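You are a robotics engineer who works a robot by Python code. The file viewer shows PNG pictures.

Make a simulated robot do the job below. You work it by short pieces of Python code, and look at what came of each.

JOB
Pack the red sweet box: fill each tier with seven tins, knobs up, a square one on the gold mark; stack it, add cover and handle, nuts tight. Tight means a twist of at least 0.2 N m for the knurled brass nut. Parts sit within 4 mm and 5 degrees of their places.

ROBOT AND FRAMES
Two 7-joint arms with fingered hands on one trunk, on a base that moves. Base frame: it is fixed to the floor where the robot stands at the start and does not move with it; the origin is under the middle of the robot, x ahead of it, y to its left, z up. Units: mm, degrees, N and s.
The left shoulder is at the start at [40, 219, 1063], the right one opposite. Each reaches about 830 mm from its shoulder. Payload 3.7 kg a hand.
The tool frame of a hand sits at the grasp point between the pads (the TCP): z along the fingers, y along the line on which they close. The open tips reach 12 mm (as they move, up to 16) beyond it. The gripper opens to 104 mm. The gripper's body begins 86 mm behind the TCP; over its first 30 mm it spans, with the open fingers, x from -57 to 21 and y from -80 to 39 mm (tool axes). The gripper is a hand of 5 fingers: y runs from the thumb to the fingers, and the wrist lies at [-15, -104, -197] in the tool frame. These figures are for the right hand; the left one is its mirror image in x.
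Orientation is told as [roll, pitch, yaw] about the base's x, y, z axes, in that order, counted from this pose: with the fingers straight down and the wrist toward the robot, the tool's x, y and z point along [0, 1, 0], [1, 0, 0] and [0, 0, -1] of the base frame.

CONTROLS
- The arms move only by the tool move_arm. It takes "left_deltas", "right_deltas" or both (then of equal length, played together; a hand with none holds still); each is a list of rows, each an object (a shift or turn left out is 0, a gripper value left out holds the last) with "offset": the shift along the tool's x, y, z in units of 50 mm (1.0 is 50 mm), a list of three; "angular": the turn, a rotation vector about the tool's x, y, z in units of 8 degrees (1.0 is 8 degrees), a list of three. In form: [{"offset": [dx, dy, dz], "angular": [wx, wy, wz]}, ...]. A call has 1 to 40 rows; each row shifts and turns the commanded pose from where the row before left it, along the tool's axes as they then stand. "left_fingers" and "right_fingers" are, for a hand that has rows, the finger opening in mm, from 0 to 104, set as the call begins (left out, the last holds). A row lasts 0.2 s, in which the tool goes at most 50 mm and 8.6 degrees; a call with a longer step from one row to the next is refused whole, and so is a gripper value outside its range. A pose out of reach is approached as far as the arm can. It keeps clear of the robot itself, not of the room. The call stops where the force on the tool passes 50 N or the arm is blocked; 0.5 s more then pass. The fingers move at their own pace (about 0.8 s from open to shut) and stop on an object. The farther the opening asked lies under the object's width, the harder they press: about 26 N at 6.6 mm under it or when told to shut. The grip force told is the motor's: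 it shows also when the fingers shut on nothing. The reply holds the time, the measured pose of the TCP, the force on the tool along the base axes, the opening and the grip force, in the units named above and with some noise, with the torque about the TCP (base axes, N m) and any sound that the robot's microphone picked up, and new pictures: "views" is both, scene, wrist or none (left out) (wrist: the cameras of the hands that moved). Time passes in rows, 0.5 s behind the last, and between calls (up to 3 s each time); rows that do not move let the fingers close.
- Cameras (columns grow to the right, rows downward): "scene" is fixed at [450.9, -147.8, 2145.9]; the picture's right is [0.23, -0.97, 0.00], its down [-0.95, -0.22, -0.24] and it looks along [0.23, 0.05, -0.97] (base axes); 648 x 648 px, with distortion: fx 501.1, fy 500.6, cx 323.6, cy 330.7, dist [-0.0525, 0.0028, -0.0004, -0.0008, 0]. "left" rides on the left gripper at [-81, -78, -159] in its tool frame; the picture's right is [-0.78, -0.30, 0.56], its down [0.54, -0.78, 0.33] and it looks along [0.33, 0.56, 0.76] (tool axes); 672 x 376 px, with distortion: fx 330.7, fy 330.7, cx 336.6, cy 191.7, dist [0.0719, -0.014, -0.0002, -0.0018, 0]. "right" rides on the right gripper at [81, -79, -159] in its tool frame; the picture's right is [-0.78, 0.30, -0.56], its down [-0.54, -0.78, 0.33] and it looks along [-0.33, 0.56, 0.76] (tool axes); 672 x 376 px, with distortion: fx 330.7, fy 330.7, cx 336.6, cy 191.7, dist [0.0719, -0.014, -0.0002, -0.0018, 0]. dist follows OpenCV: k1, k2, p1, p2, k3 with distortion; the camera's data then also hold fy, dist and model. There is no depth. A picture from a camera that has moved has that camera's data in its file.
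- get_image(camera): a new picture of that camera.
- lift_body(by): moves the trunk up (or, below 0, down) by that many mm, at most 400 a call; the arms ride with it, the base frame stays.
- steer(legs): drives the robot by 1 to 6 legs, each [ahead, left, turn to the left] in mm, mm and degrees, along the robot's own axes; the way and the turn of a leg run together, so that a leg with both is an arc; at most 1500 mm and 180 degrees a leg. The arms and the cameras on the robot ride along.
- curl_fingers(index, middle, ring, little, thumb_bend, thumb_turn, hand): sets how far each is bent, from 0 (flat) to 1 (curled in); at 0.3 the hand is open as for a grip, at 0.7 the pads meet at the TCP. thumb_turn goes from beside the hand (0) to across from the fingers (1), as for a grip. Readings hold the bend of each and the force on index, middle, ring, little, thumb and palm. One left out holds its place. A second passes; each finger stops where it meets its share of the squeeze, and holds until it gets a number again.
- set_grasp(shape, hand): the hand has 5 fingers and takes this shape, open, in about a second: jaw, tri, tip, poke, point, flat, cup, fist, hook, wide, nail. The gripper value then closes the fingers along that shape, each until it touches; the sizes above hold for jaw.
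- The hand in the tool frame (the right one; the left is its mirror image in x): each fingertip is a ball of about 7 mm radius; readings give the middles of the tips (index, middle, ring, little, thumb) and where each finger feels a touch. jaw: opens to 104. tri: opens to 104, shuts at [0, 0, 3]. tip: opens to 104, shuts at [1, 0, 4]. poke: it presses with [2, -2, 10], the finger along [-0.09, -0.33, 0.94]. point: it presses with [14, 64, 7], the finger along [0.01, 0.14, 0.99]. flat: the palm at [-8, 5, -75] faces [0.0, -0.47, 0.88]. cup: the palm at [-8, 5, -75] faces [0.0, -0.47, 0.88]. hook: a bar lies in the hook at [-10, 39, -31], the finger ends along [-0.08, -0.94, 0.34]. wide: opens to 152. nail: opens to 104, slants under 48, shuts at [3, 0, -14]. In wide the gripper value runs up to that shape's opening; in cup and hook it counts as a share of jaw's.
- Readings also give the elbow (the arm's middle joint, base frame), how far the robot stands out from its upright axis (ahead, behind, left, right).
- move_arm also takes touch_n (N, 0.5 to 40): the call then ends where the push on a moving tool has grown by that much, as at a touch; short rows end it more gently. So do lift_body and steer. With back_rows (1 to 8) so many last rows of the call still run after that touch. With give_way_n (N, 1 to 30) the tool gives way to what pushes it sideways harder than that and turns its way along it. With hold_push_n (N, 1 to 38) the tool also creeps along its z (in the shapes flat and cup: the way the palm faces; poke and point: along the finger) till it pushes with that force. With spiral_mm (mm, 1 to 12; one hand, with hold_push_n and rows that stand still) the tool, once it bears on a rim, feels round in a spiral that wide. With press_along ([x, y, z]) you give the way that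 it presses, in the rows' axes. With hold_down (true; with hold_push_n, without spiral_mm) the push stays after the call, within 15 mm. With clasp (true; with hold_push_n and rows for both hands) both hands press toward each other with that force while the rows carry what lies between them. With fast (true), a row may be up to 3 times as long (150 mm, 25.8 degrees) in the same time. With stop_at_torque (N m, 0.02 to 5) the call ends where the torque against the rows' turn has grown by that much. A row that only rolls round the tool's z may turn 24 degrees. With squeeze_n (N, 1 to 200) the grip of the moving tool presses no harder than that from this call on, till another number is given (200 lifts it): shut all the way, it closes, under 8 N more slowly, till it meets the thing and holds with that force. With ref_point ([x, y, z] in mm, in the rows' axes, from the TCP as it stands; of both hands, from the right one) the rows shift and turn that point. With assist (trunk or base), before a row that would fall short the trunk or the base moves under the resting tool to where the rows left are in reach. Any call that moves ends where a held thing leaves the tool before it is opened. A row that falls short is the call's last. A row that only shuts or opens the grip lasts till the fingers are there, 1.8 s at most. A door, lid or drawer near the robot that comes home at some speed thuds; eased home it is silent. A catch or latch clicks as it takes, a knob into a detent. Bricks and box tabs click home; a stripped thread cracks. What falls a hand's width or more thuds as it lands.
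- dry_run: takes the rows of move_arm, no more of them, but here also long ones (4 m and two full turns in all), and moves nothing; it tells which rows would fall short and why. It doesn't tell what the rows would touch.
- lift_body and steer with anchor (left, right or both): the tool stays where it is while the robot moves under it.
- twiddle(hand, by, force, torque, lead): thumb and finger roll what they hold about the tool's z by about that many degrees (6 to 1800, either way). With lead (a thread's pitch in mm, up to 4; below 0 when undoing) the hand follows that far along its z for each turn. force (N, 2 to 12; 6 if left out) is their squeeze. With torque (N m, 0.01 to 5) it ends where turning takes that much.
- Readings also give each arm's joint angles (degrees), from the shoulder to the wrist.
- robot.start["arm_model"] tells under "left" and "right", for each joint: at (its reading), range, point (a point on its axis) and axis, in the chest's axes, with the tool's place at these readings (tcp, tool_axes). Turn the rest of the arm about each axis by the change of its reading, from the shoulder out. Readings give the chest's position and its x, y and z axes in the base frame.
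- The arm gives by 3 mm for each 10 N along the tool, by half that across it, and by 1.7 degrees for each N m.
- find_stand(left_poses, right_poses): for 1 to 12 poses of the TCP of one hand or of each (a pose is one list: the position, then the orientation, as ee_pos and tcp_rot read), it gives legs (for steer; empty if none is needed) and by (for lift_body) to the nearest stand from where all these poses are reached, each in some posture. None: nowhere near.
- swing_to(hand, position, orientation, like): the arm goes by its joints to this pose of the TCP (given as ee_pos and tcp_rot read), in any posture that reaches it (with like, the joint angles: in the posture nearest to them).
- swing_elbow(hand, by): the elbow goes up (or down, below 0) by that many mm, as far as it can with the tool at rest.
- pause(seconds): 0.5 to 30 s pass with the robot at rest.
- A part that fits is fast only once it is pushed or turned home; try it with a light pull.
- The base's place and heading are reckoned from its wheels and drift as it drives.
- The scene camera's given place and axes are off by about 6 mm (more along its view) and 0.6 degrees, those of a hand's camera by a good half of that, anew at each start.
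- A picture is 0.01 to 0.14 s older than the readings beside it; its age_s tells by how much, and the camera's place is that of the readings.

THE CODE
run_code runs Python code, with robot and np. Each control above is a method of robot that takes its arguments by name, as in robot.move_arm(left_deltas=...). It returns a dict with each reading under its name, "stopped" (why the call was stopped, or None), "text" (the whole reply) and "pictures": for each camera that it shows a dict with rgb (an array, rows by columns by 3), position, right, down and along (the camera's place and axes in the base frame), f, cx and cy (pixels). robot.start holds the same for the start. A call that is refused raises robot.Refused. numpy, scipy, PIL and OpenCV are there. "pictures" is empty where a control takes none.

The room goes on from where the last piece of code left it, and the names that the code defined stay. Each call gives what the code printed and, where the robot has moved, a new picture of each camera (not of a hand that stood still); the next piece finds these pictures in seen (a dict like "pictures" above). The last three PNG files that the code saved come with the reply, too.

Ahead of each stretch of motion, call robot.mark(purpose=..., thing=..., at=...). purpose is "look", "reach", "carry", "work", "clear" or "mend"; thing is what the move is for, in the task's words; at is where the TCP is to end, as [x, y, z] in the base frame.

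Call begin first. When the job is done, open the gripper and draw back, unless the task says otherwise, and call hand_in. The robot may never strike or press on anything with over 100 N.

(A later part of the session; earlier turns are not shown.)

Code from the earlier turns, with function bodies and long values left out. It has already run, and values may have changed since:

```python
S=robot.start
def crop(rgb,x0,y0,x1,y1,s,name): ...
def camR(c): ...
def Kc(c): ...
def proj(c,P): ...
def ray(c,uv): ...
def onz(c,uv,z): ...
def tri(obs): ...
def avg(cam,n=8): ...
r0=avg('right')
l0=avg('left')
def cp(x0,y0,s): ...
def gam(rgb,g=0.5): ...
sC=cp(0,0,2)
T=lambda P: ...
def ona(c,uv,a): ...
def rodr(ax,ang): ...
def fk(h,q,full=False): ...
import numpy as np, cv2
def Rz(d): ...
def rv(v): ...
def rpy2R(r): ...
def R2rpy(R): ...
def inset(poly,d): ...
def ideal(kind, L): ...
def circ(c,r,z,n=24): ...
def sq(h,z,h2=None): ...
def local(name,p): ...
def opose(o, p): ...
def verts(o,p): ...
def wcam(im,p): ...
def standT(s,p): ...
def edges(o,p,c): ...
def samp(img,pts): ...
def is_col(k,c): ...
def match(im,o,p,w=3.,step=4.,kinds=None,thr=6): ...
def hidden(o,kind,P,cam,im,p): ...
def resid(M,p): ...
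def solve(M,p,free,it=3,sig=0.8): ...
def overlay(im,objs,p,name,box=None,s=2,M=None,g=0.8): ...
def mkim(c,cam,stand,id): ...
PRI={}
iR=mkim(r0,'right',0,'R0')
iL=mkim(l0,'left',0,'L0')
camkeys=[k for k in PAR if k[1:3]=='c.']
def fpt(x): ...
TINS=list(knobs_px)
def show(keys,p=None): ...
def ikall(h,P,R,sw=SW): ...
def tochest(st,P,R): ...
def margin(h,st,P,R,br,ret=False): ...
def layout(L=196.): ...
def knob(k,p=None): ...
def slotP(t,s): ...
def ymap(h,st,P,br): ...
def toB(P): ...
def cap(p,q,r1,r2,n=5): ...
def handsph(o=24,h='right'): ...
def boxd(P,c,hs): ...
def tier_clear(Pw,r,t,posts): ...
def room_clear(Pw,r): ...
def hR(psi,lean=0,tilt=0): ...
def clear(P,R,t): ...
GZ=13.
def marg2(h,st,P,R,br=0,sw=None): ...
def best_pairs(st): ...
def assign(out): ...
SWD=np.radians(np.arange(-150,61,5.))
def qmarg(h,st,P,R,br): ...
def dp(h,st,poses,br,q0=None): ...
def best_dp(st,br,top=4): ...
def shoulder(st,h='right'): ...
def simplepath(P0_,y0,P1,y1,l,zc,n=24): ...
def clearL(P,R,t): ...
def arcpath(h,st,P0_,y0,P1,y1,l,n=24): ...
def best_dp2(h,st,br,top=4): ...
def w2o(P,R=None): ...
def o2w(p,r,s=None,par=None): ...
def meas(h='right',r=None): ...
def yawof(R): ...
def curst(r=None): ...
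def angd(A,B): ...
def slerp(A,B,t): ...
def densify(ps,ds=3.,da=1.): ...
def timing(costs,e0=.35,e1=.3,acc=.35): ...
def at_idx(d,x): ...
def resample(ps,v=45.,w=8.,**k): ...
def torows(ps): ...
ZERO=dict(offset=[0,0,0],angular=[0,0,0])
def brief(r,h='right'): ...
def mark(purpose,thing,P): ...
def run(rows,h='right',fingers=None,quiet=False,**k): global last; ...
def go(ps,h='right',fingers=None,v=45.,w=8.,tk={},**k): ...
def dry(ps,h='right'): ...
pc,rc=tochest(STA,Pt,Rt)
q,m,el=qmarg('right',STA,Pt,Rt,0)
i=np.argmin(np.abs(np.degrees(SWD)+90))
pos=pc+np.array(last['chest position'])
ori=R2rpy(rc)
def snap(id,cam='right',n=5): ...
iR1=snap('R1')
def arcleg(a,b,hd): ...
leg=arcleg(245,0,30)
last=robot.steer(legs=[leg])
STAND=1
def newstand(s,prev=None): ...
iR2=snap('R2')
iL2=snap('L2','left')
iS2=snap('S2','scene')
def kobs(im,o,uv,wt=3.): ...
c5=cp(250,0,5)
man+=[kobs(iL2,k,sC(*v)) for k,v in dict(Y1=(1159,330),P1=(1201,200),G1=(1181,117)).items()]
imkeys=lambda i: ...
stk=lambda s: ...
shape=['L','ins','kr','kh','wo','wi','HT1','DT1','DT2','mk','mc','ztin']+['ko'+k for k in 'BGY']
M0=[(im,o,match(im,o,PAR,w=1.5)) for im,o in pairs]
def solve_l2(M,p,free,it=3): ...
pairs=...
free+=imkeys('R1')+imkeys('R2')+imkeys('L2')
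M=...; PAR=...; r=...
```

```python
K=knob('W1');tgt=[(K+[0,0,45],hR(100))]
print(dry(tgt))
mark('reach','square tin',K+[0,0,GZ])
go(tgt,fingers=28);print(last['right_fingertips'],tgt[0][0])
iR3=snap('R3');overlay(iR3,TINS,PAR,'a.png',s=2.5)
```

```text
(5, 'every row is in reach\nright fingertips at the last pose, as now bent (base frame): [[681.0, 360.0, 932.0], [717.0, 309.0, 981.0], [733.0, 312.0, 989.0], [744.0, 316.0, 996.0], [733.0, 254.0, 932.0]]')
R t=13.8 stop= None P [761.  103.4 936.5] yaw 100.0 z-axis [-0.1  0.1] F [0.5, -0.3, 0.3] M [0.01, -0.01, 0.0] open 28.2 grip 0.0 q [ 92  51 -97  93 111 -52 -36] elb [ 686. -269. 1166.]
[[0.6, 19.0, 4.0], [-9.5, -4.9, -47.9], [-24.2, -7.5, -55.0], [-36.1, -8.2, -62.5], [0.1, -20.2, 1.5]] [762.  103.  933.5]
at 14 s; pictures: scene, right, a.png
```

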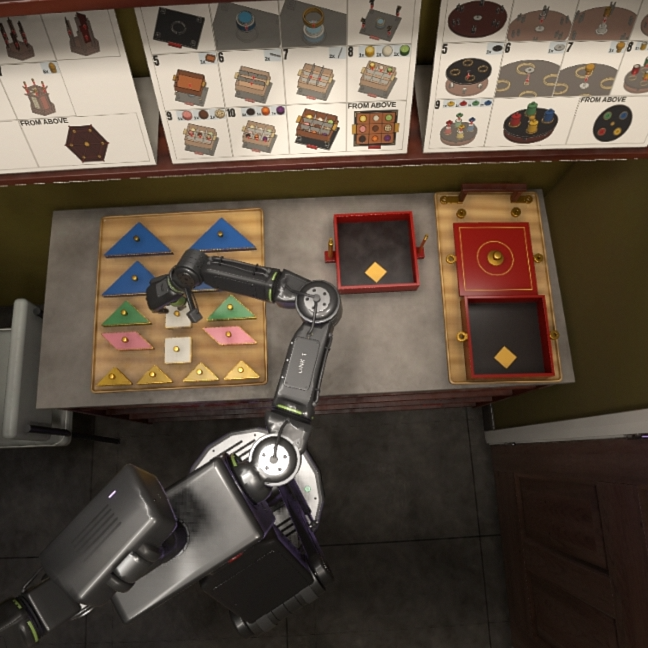

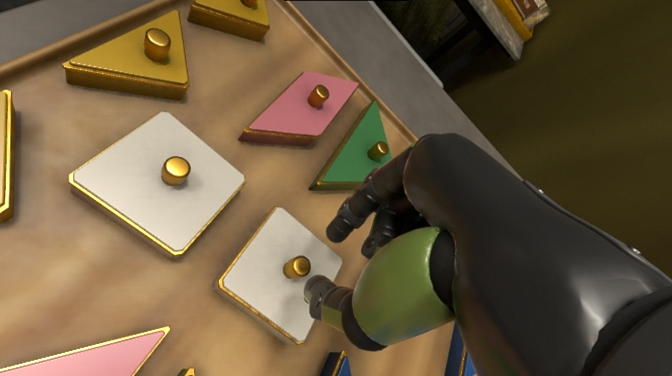

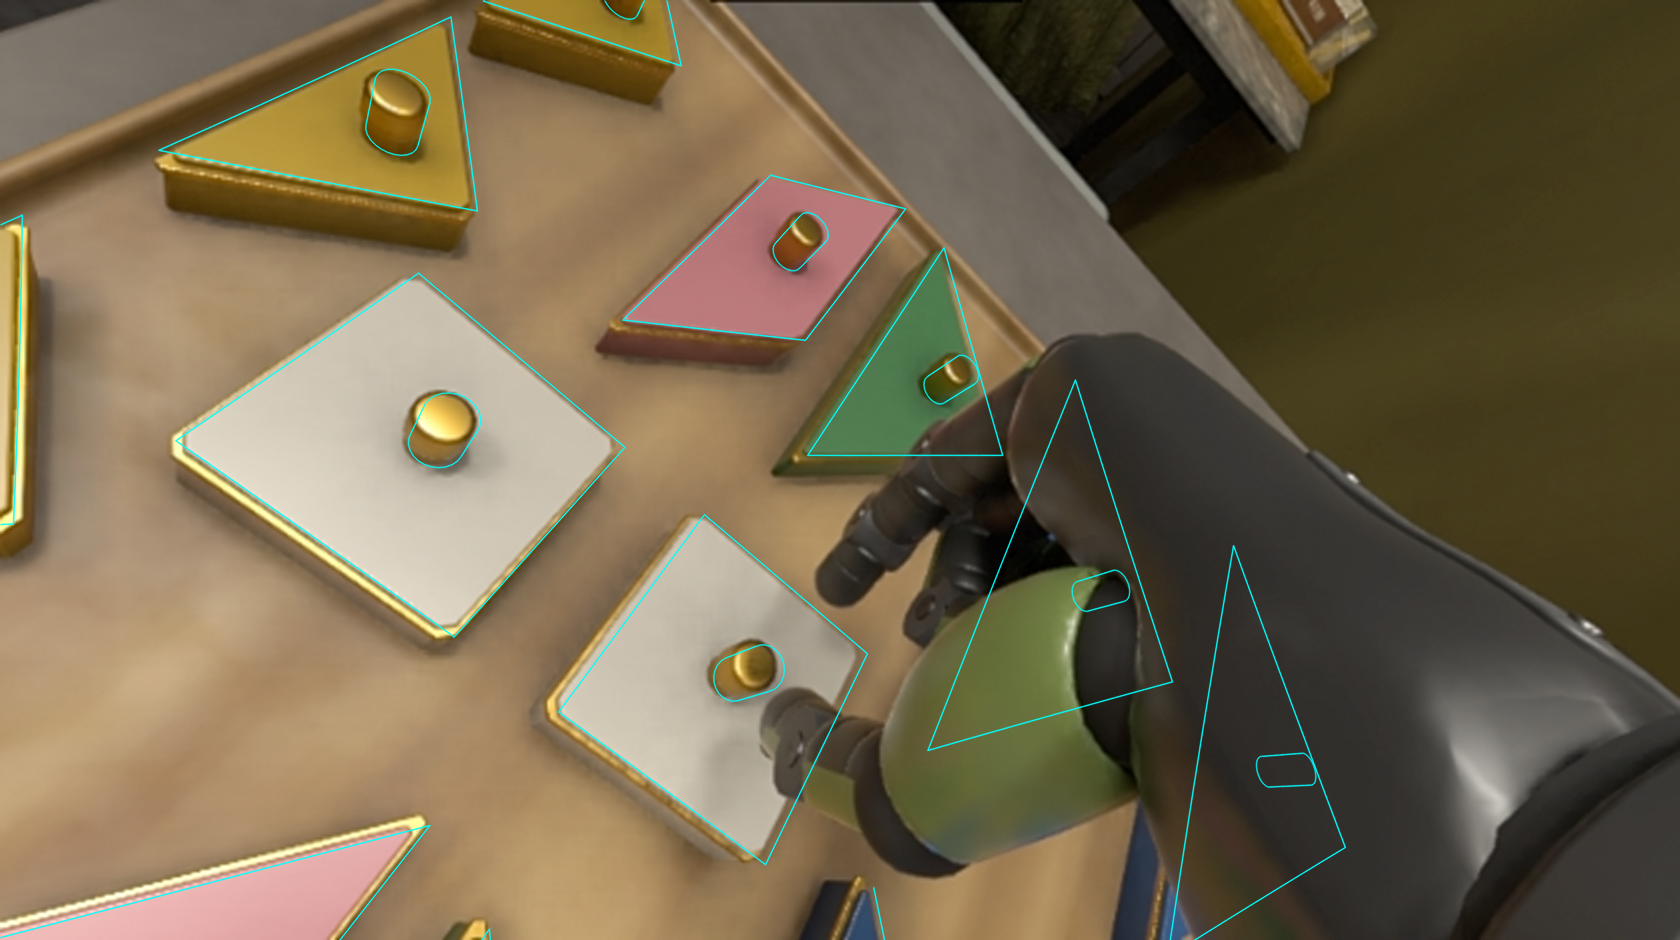

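```python
HM=np.zeros((376,672),np.uint8)
poly=np.array([(322,228),(338,198),(358,176),(405,146),(420,130),(460,130),(540,180),(672,270),(672,376),(455,376),(448,326),(380,354),(350,345),(318,322),(300,300),(300,272),(325,262)])
cv2.fillPoly(HM,[poly],1);HM=cv2.dilate(HM,np.ones((7,7),np.uint8)).astype(bool)
iR3['mask']=HM
# camera in tool
CT=[]
for im in (iR1,iR2,iR3):
    r=im['r'];Rt=rpy2R(r['right_tcp_rot']);CT.append((Rt.T@(im['c']['position']-r['right_ee_pos']),Rt.T@camR(im['c'])));print(CT[-1][0],np.round(CT[-1][1].T*1000).ravel())
pairs+=[(iR3,k) for k in('Y1','Y2','Y3','W1','W2','P1','P2','G1')];free+=imkeys('R3')
for w in (4,2.5,1.5):
    M=[(im,o,match(im,o,PAR,w=w if im is iR3 else 1.5)) for im,o in pairs]
    PAR,sd,r=solve(M,PAR,free);print(len(r),np.std(r))
show(camkeys);show(shape);show(stk(1));show(imkeys('R2')+imkeys('R3'))
print(knob('W1'),w2o(knob('W1')),last['right_ee_pos'])
overlay(iR3,TINS,PAR,'a.png',(0,0,420,376),4,M)
```

```text
[  79.6  -76.5 -159.2] [-777.  293. -557. -532. -779.  331. -337.  553.  762.]
[  81.4  -78.7 -159.7] [-776.  295. -558. -535. -777.  333. -336.  556.  760.]
[  81.8  -78.6 -156.4] [-775.  294. -559. -535. -777.  333. -336.  557.  759.]
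4377 0.3467641288712756
4364 0.28071215245125114
4351 0.26556156097894645
sc.x=-0.58(2.99)  sc.y=-0.76(3.01)  sc.z=-9.01(3.16)  sc.rx=-0.05(0.13)  sc.ry=-0.06(0.14)  sc.rz=-0.03(0.16)  lc.x=-2.07(1.41)  lc.y=4.21(1.20)  lc.z=0.68(1.89)  lc.rx=-0.19(0.11)  lc.ry=0.18(0.09)  lc.rz=0.06(0.13)  rc.x=0.03(1.22)  rc.y=0.02(0.88)  rc.z=1.19(1.60)  rc.rx=0.24(0.10)  rc.ry=0.29(0.08)  rc.rz=-0.11(0.12)
L=199.17(0.98)  ins=2.05(0.14)  kr=6.16(0.08)  kh=17.31(0.28)  wo=107.18(0.42)  wi=100.04(0.39)  HT1=46.91(0.80)  DT1=40.70(0.59)  DT2=40.82(1.38)  mk=30.43(0.58)  mc=50.40(0.63)  ztin=883.80(2.06)  koB=8.53(0.44)  koG=6.08(0.32)  koY=4.42(0.18)
s1.a=2.79(1.60)  s1.b=2.23(1.42)  s1.w=0.24(0.10)
R2.x=-0.04(0.23)  R2.y=0.15(0.23)  R2.z=-0.13(0.24)  R2.rx=0.07(0.04)  R2.ry=0.02(0.04)  R2.rz=0.03(0.05)  R3.x=0.13(0.23)  R3.y=-0.09(0.23)  R3.z=0.22(0.24)  R3.rx=-0.02(0.05)  R3.ry=0.01(0.05)  R3.rz=-0.05(0.05)
[765.  107.3 883.8] [706.9 308.  883.8] [706.6, 308.5, 936.5]
at 14 s; pictures: a.png
```

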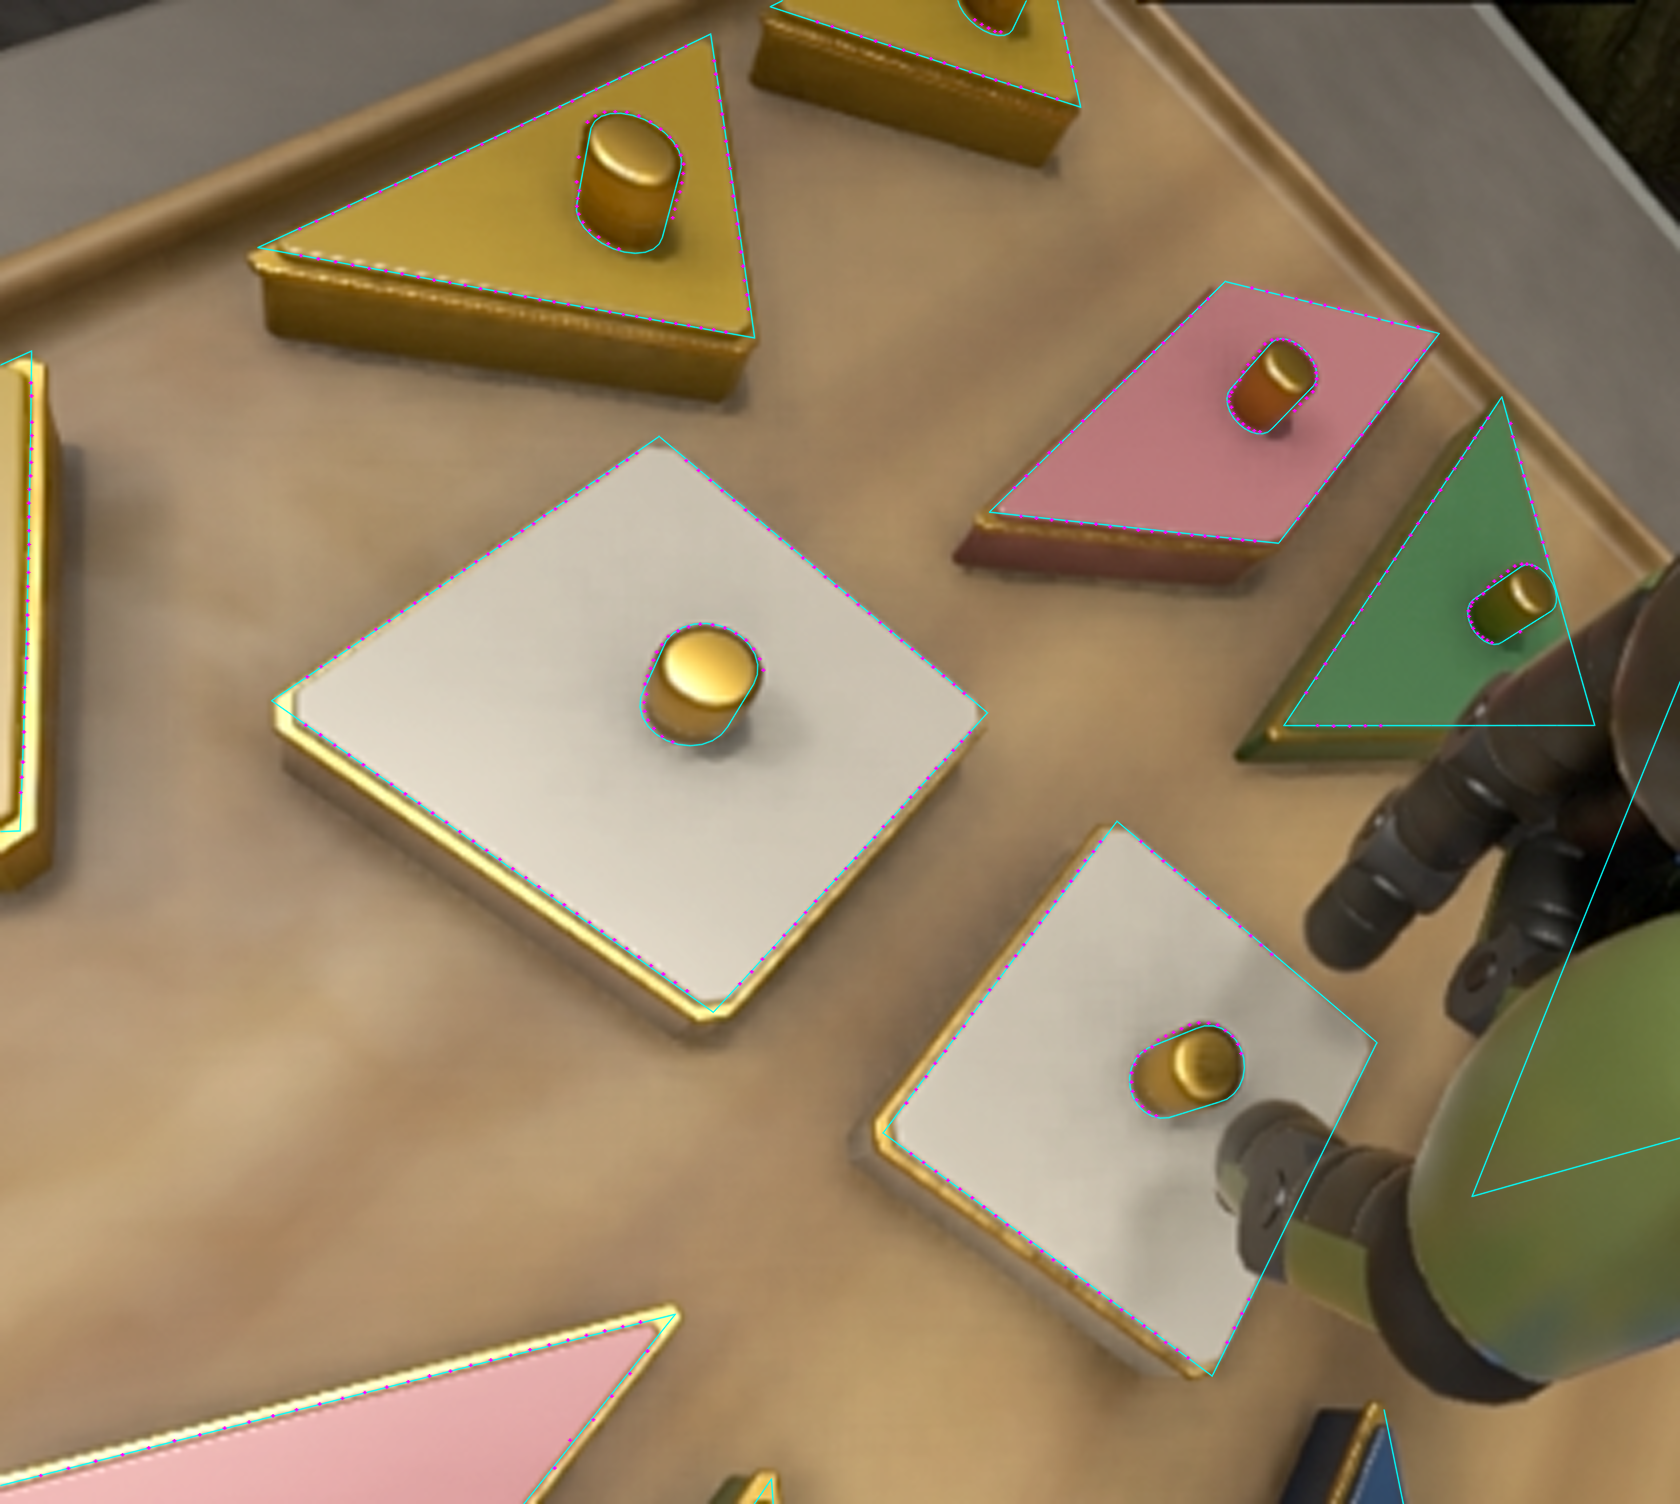

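```python
CAM_T={'right':np.array([81.2,-78.7,-159.3]),'left':np.array([-81.2,-78.4,-159.0])}
Rc=np.mean([c[1] for c in CT[1:]],0);u,_,vt=np.linalg.svd(Rc);CAM_R={'right':u@vt}
Rt=rpy2R(S['left_tcp_rot']);CAM_R['left']=Rt.T@camR(l0)
def tcp_from(c,h='right'):
    R=camR(c)@CAM_R[h].T;return c['position']-R@CAM_T[h],R
def meas(h='right',r=None):
    if r is not None: return o2w(r[h+'_ee_pos'],rpy2R(r[h+'_tcp_rot']))
    return o2w(*tcp_from(robot.get_image(camera=h)['pictures'][h],h))
print(meas()[0],yawof(meas()[1]))
CTS=[]
def logct(r,h='right'):
    if h in r['pictures']:
        c=r['pictures'][h];Rt=rpy2R(r[h+'_tcp_rot']);t=Rt.T@(c['position']-r[h+'_ee_pos']);CTS.append((h,t,Rt.T@camR(c)));print('cam in tool',np.round(t,2).tolist(),angd(CTS[-1][2],CAM_R[h]).round(3))
K=knob('W1');R=hR(100);G0=np.array([0.4,-0.4,0])
go([(K+[0,0,GZ]-R@G0,R)],v=20,views='wrist',touch_n=4);logct(last);print(K+[0,0,GZ]-R@G0,meas()[0])
if not last['stopped']:
    run([ZERO],fingers=0,squeeze_n=10,views='wrist');logct(last);print(last['right_fingertips'],last['right_finger forces'],meas()[0])
iR4=snap('R4');iR4['mask']=HM;overlay(iR4,TINS,PAR,'a.png',(150,120,450,376),5)
```

```text
[764.3 107.9 933.7] 100.03033285360894
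R t=15.6 stop= None P [765.9 107.7 898.1] yaw 100.1 z-axis [-0.1  0.1] F [-0.3, -0.2, -0.7] M [0.01, 0.02, -0.02] open 29.3 grip 0.0 q [  88   50 -100   92  111  -48  -38] elb [ 691. -258. 1150.]
cam in tool [79.93, -79.65, -158.6] 0.055
[765.3 107.8 896.8] [767.4 107.1 897.5]
R t=16.3 stop= None P [765.9 107.8 898.4] yaw 100.0 z-axis [-0.1  0.1] F [-0.3, 0.1, 0.6] M [0.0, -0.03, -0.02] open 16.8 grip 0.1 q [  88   50 -100   92  111  -48  -38] elb [ 691. -258. 1150.]
cam in tool [79.84, -79.88, -158.5] 0.117
[[-0.4, 14.8, 4.1], [-9.1, -3.6, -46.9], [-24.2, -7.5, -55.0], [-36.1, -8.2, -62.5], [0.4, -16.3, 3.1]] [0.4, 0.0, 0.1, 0.0, 0.1, 0.1] [767.3 107.2 897.7]
at 16 s; pictures: scene, right, a.png
```

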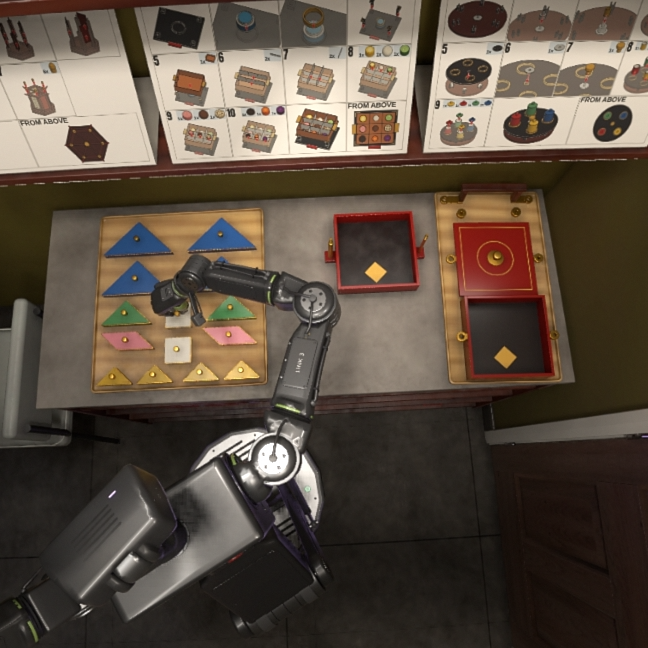

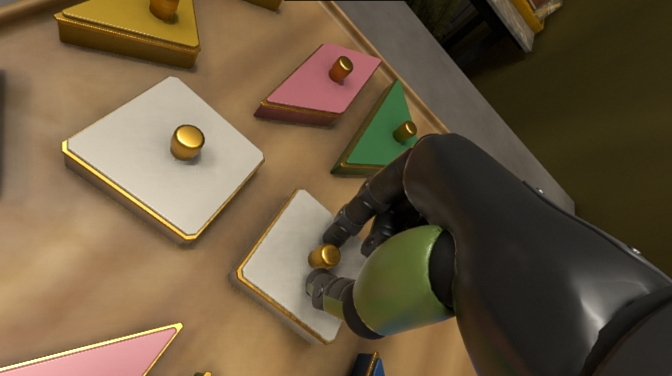

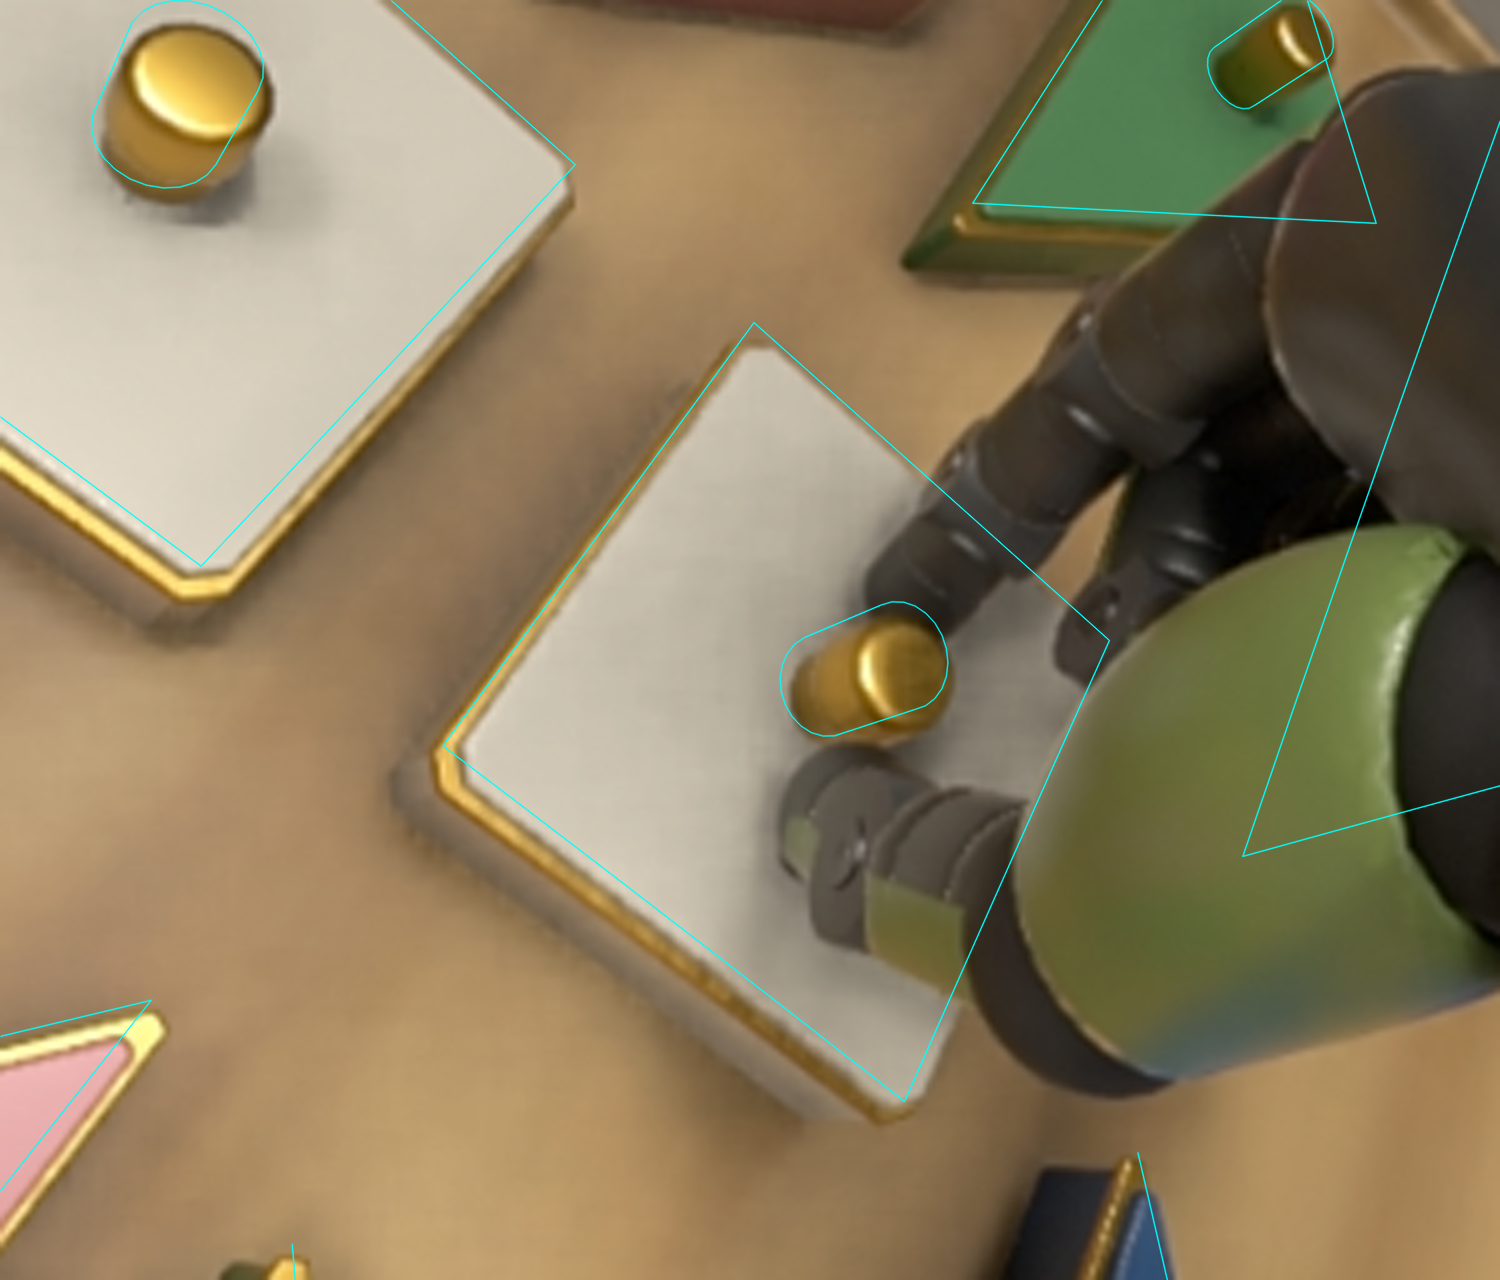

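```python
def freefit(im,objs,ws=(5,3,1.5)):
    p=dict(PAR);ks=imkeys(im['id']);old={k:PRI[k] for k in ks}
    for k in ks: PRI[k]=(0,5. if '.r' not in k else 0.1)
    for w in ws:
        M_=[(im,o,match(im,o,p,w=w)) for o in objs];p,sd_,r=solve(M_,p,ks)
    PRI.update(old);return p,sd_,r
for im,objs in((iR1,('Y4','Y3','P2','G2','B4','B2','W1','W2','B1')),(iR2,('Y1','Y2','Y3','W1','W2','P1','P2','G1','B3')),(iR3,('Y1','Y2','Y3','W1','W2','P1','P2','G1')),(iR4,('Y2','W2','P1','P2','G1'))):
    p,sd,r=freefit(im,objs);c=wcam(im,p);rr=im['r']
    Pr,Rr=o2w(rr['right_ee_pos'],rpy2R(rr['right_tcp_rot']),im['stand'])
    print(im['id'],np.std(r).round(2),'fit-reported',[round(p[k],2) for k in imkeys(im['id'])],'fit cam in read tool',(Rr.T@(c['position']-Pr)).round(2).tolist())
    q=rr['right_joint angles'];pf,Rf=fk('right',q);Rc_=np.array(rr['chest axes']).T
    print('    fk-read',Rc_@pf+rr['chest position']-rr['right_ee_pos'],'camderived-read',tcp_from(im['c'])[0]-rr['right_ee_pos'])
g=robot.get_image(camera='right');print(g['text'],g['taken'],{k:v for k,v in g['pictures']['right'].items() if k!='rgb'})
print(iR4['c']['position'],last['pictures']['right']['position'])
```

```text
R1 0.18 fit-reported [np.float64(-0.66), np.float64(-0.51), np.float64(-0.08), np.float64(-0.01), np.float64(-0.02), np.float64(0.09)] fit cam in read tool [79.41, -76.69, -158.21]
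    fk-read [ 1.2 -0.2  0.2] camderived-read [ 2.1  0.7 -0.4]
R2 0.35 fit-reported [np.float64(-0.25), np.float64(0.14), np.float64(-0.62), np.float64(0.1), np.float64(-0.0), np.float64(0.01)] fit cam in read tool [81.16, -77.86, -158.19]
    fk-read [ 1.2 -0.7  2.3] camderived-read [-0.2 -0.2  0.3]
R3 0.2 fit-reported [np.float64(0.2), np.float64(-0.02), np.float64(0.35), np.float64(-0.05), np.float64(0.02), np.float64(-0.06)] fit cam in read tool [81.15, -78.02, -155.86]
    fk-read [ 2.7 -1.8 -0.6] camderived-read [-0.6 -0.1 -2.8]
R4 0.22 fit-reported [np.float64(-2.01), np.float64(1.53), np.float64(0.0), np.float64(-0.08), np.float64(0.01), np.float64(-0.21)] fit cam in read tool [81.11, -77.37, -157.61]
    fk-read [ 2.  -0.7  1.4] camderived-read [ 1.6 -0.2 -0.7]
taken  {'position': array([ 670.3,  202.1, 1056.9]), 'right': array([0.6, 0.6, 0.6]), 'down': array([ 0.8, -0.5, -0.3]), 'along': array([ 0.1,  0.6, -0.8]), 'f': 330.7, 'cx': 336.6, 'cy': 191.7, 'fy': 330.7, 'dist': array([ 0.1, -0. , -0. , -0. ,  0. ]), 'model': 'radial', 'age_s': 0.022}
[ 670.3  202.1 1056.9] [ 670.3  202.1 1056.9]
at 16 s; pictures: none, as the robot has not moved
```

```python
run([ZERO,ZERO],views='wrist');logct(last);print(last['right_fingertips'],last['right_finger forces'],last['pictures']['right']['position'],last['right_ee_pos'],last['chest position'])
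print(last['text'])
iR5=snap('R5');iR5['mask']=HM;crop(iR5['c']['rgb'],220,170,420,360,7,'a.png')
```

```text
R t=17.4 stop= None P [765.6 107.3 897.8] yaw 100.0 z-axis [-0.1  0.1] F [-0.2, 0.3, 2.1] M [0.03, 0.01, 0.02] open 11.4 grip 9.9 q [  88   50 -100   92  111  -48  -38] elb [ 691. -258. 1150.]
cam in tool [79.84, -79.88, -158.5] 0.109
[[0.8, 10.4, 3.8], [-8.8, -4.8, -52.2], [-25.6, -8.0, -59.7], [-36.5, -8.3, -65.8], [-0.3, -13.0, 2.2]] [10.5, 0.0, 0.1, 0.0, 9.6, 0.0] [ 670.2  201.6 1056.3] [707.5, 308.2, 897.8] [233.2, 65.3, 1159.6]
clock: 17.4
left_ee_pos: [291.5, 487.6, 1273.1]
left_tcp_rot: [-0.1, 0.0, 45.5]
left_force: [-0.7, 0.4, 0.6]
left_mean force: [0.11, 0.07, 0.02]
left_moment: [-0.01, -0.01, -0.01]
left_opening: 103.6
left_grasp_force: 0.0
left_shape: jaw
left_bend: [0.3, 0.3, 0.3, 0.3, 0.3, 0.97]
left_finger forces: [0.1, 0.0, 0.0, 0.0, 0.0, 0.0]
left_fingertips: [[-6.6, 57.9, 3.9], [11.2, 59.5, 4.3], [28.3, 60.2, -0.3], [43.9, 57.2, -19.1], [0.5, -58.6, 1.7]]
left_joint angles: [7.1, 130.3, 38.1, 113.0, 122.3, -78.3, 42.9]
left_elbow: [-69.5, 405.4, 1372.3]
right_ee_pos: [707.5, 308.2, 897.8]
right_tcp_rot: [0.1, -0.1, 115.5]
right_force: [-0.2, 0.3, 2.1]
right_mean force: [0.17, 0.16, 1.92]
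right_moment: [0.03, 0.01, 0.02]
right_opening: 11.4
right_grasp_force: 9.9
right_shape: tip
right_bend: [0.67, 0.96, 0.98, 1.0, 0.65, 1.0]
right_finger forces: [10.5, 0.0, 0.1, 0.0, 9.6, 0.0]
right_fingertips: [[0.8, 10.4, 3.8], [-8.8, -4.8, -52.2], [-25.6, -8.0, -59.7], [-36.5, -8.3, -65.8], [-0.3, -13.0, 2.2]]
right_touch: [[2.3, 7.0, 5.1], -, -, -, [0.8, -8.1, 3.3]]
right_joint angles: [88.2, 50.2, -99.5, 92.0, 111.0, -47.5, -38.5]
right_elbow: [733.2, -63.7, 1149.7]
right joints allow a turn about the tool's z of: [190.0, -140.0]
trunk travel left (down, up): [-398.0, 73.0]
robot x, y, heading: [234.9, 67.8, 45.5]
stands out: [575.0, 345.0, 533.0, 520.0]
chest position: [233.2, 65.3, 1159.6]
chest axes: [[0.7011, 0.7131, -0.001], [-0.7131, 0.7011, -0.0002], [0.0006, 0.0009, 1.0]]
at 17 s; pictures: scene, a.png
```

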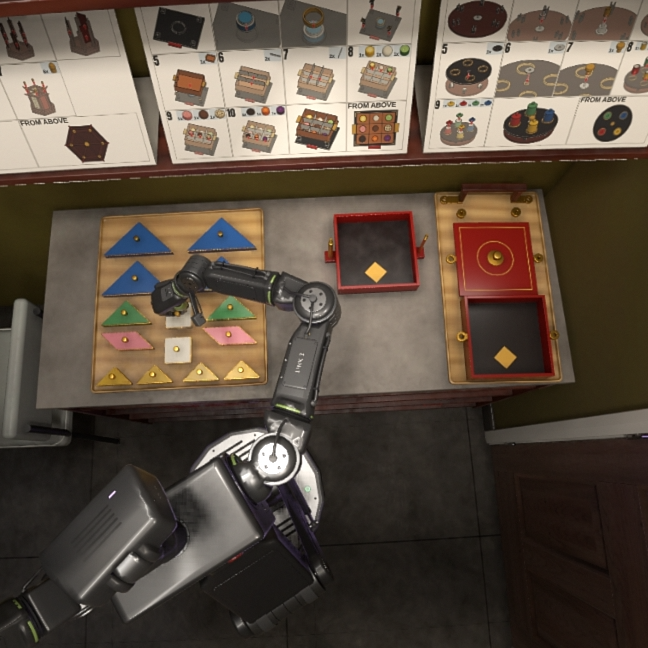

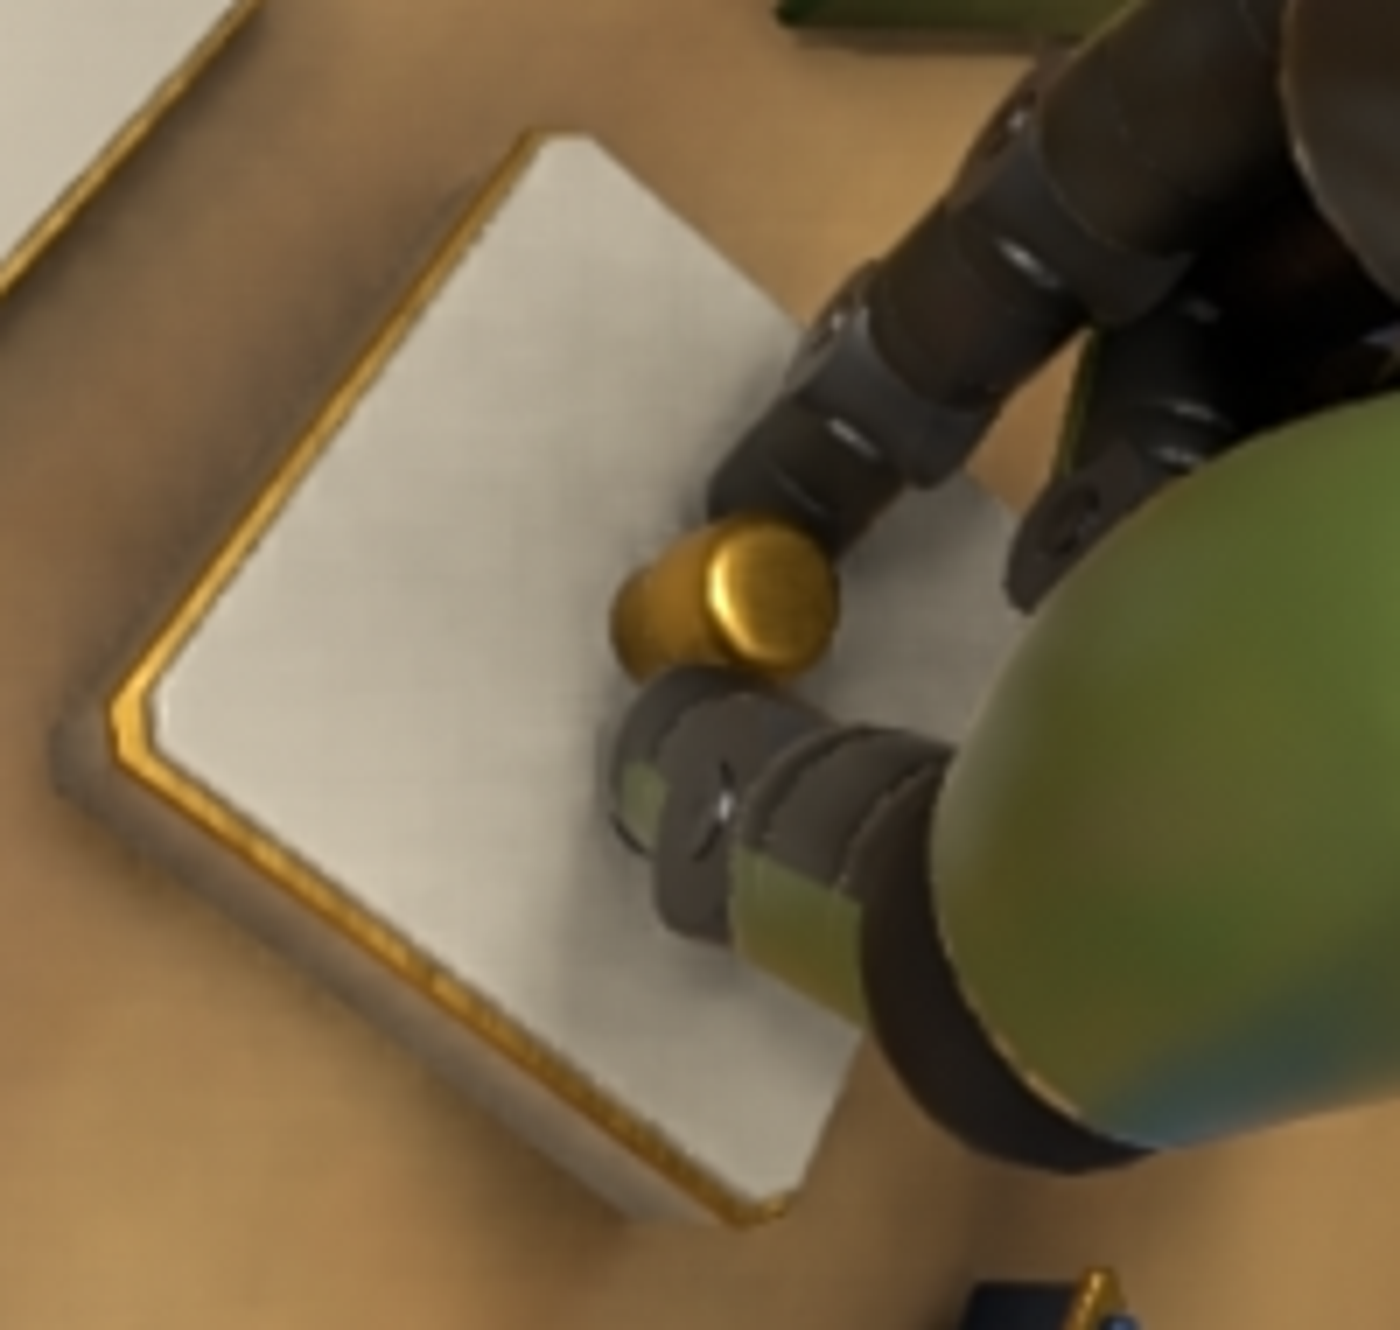

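```python
Rc=np.mean([c[1] for c in CT]+[CTS[0][2],rpy2R(S['right_tcp_rot']).T@camR(r0)],0);u,_,vt=np.linalg.svd(Rc);CAM_R['right']=u@vt
CAM_R['left']=np.diag([-1,1,1])@CAM_R['right']@np.diag([-1,1,1])
CAM_T={'right':np.array([81.,-78.6,-159.]),'left':np.array([-81.,-78.6,-159.])}
def repose(im,r):
    h=im['cam'];Rt=rpy2R(r[h+'_tcp_rot']);R=Rt@CAM_R[h];c=dict(im['c'])
    c.update(position=np.array(r[h+'_ee_pos'])+Rt@CAM_T[h],right=R[:,0],down=R[:,1],along=R[:,2]);im['c']=c;im['r']=r
def addpose(id,s=0.35):
    for f in 'xyz': PAR[id+'.'+f]=0.;PRI[id+'.'+f]=(0,s)
    for f in('rx','ry','rz'): PAR[id+'.'+f]=0.;PRI[id+'.'+f]=(0,0.08)
def snap(id,cam='right',n=4):
    im=mkim(avg(cam,n),cam,STAND,id)
    if cam!='scene':
        repose(im,last);addpose(id)
        if cam=='right' and last['right_shape'] in('tip','nail'): im['mask']=HM
    return im
def meas(h='right',r=None):
    r=r or last;return o2w(r[h+'_ee_pos'],rpy2R(r[h+'_tcp_rot']))
repose(iR,S);repose(iL,S);addpose('R0');addpose('L0')
for im in(iR1,iR2,iL2,iR3,iR4,iR5): repose(im,im['r']);addpose(im['id'])
for k in('R1','R3'): addpose(k,0.8)
free=list(dict.fromkeys(free+imkeys('R0')+imkeys('L0')+imkeys('R4')))
pairs+=[(iR4,k) for k in('Y2','W2','P1','P2','G1','W1')]
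for w in (4,2.5,1.5,1.5):
    M=[(im,o,match(im,o,PAR,w=w)) for im,o in pairs]
    PAR,sd,r=solve(M,PAR,free);print(len(r),np.std(r))
show(camkeys);show(shape);show(stk(1))
for k in('R0','L0','R1','R2','L2','R3','R4'): show(imkeys(k))
for k in('T1','T2'): show([k+s for s in('.a','.b','.z','.w')])
P,R=meas();print('knob in tool',R.T@(knob('W1')-P))
overlay(iR5,TINS,PAR,'a.png',(0,0,420,376),4)
```

```text
4951 0.4719155353738772
4892 0.361954694301345
4812 0.27118830694845913
4808 0.26132956420422837
sc.x=-0.08(3.02)  sc.y=-0.04(3.04)  sc.z=-7.94(3.31)  sc.rx=-0.11(0.13)  sc.ry=0.00(0.14)  sc.rz=0.02(0.16)  lc.x=0.11(1.45)  lc.y=3.19(1.25)  lc.z=0.63(2.01)  lc.rx=-0.21(0.13)  lc.ry=0.31(0.10)  lc.rz=0.14(0.14)  rc.x=1.28(1.28)  rc.y=-0.40(1.00)  rc.z=0.38(1.77)  rc.rx=0.12(0.11)  rc.ry=0.24(0.08)  rc.rz=-0.03(0.13)
L=198.94(0.90)  ins=2.17(0.12)  kr=6.13(0.07)  kh=17.21(0.24)  wo=106.85(0.43)  wi=99.81(0.40)  HT1=46.89(0.79)  DT1=40.78(0.58)  DT2=40.74(1.37)  mk=30.39(0.58)  mc=50.26(0.63)  ztin=886.87(2.11)  koB=8.55(0.43)  koG=6.01(0.27)  koY=4.61(0.16)
s1.a=-0.10(1.74)  s1.b=0.14(1.65)  s1.w=0.33(0.11)
R0.x=0.07(0.34)  R0.y=-0.02(0.35)  R0.z=-0.02(0.34)  R0.rx=-0.03(0.07)  R0.ry=0.01(0.07)  R0.rz=0.01(0.07)
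L0.x=-0.09(0.34)  L0.y=0.09(0.34)  L0.z=-0.12(0.34)  L0.rx=0.02(0.07)  L0.ry=0.06(0.07)  L0.rz=-0.03(0.07)
R1.x=0.16(0.67)  R1.y=-0.39(0.70)  R1.z=-0.17(0.64)  R1.rx=-0.04(0.06)  R1.ry=0.01(0.06)  R1.rz=-0.00(0.06)
R2.x=-0.02(0.32)  R2.y=0.05(0.32)  R2.z=-0.10(0.32)  R2.rx=0.06(0.05)  R2.ry=0.00(0.06)  R2.rz=0.04(0.05)
L2.x=0.04(0.34)  L2.y=0.01(0.34)  L2.z=0.08(0.34)  L2.rx=0.00(0.07)  L2.ry=-0.03(0.06)  L2.rz=0.02(0.07)
R3.x=0.03(0.38)  R3.y=-0.51(0.35)  R3.z=-1.19(0.36)  R3.rx=-0.04(0.06)  R3.ry=0.03(0.06)  R3.rz=-0.01(0.05)
R4.x=-0.03(0.30)  R4.y=0.03(0.29)  R4.z=0.40(0.32)  R4.rx=0.02(0.06)  R4.ry=0.01(0.06)  R4.rz=-0.04(0.05)
T1.a=912.14(1.92)  T1.b=-425.23(1.82)  T1.z=912.69(2.63)  T1.w=0.40(0.23)
T2.a=662.79(2.12)  T2.b=-751.58(2.64)  T2.z=910.95(4.40)  T2.w=-1.44(0.30)
knob in tool [ 0.2 -1.2 10.9]
at 17 s; pictures: a.png
```

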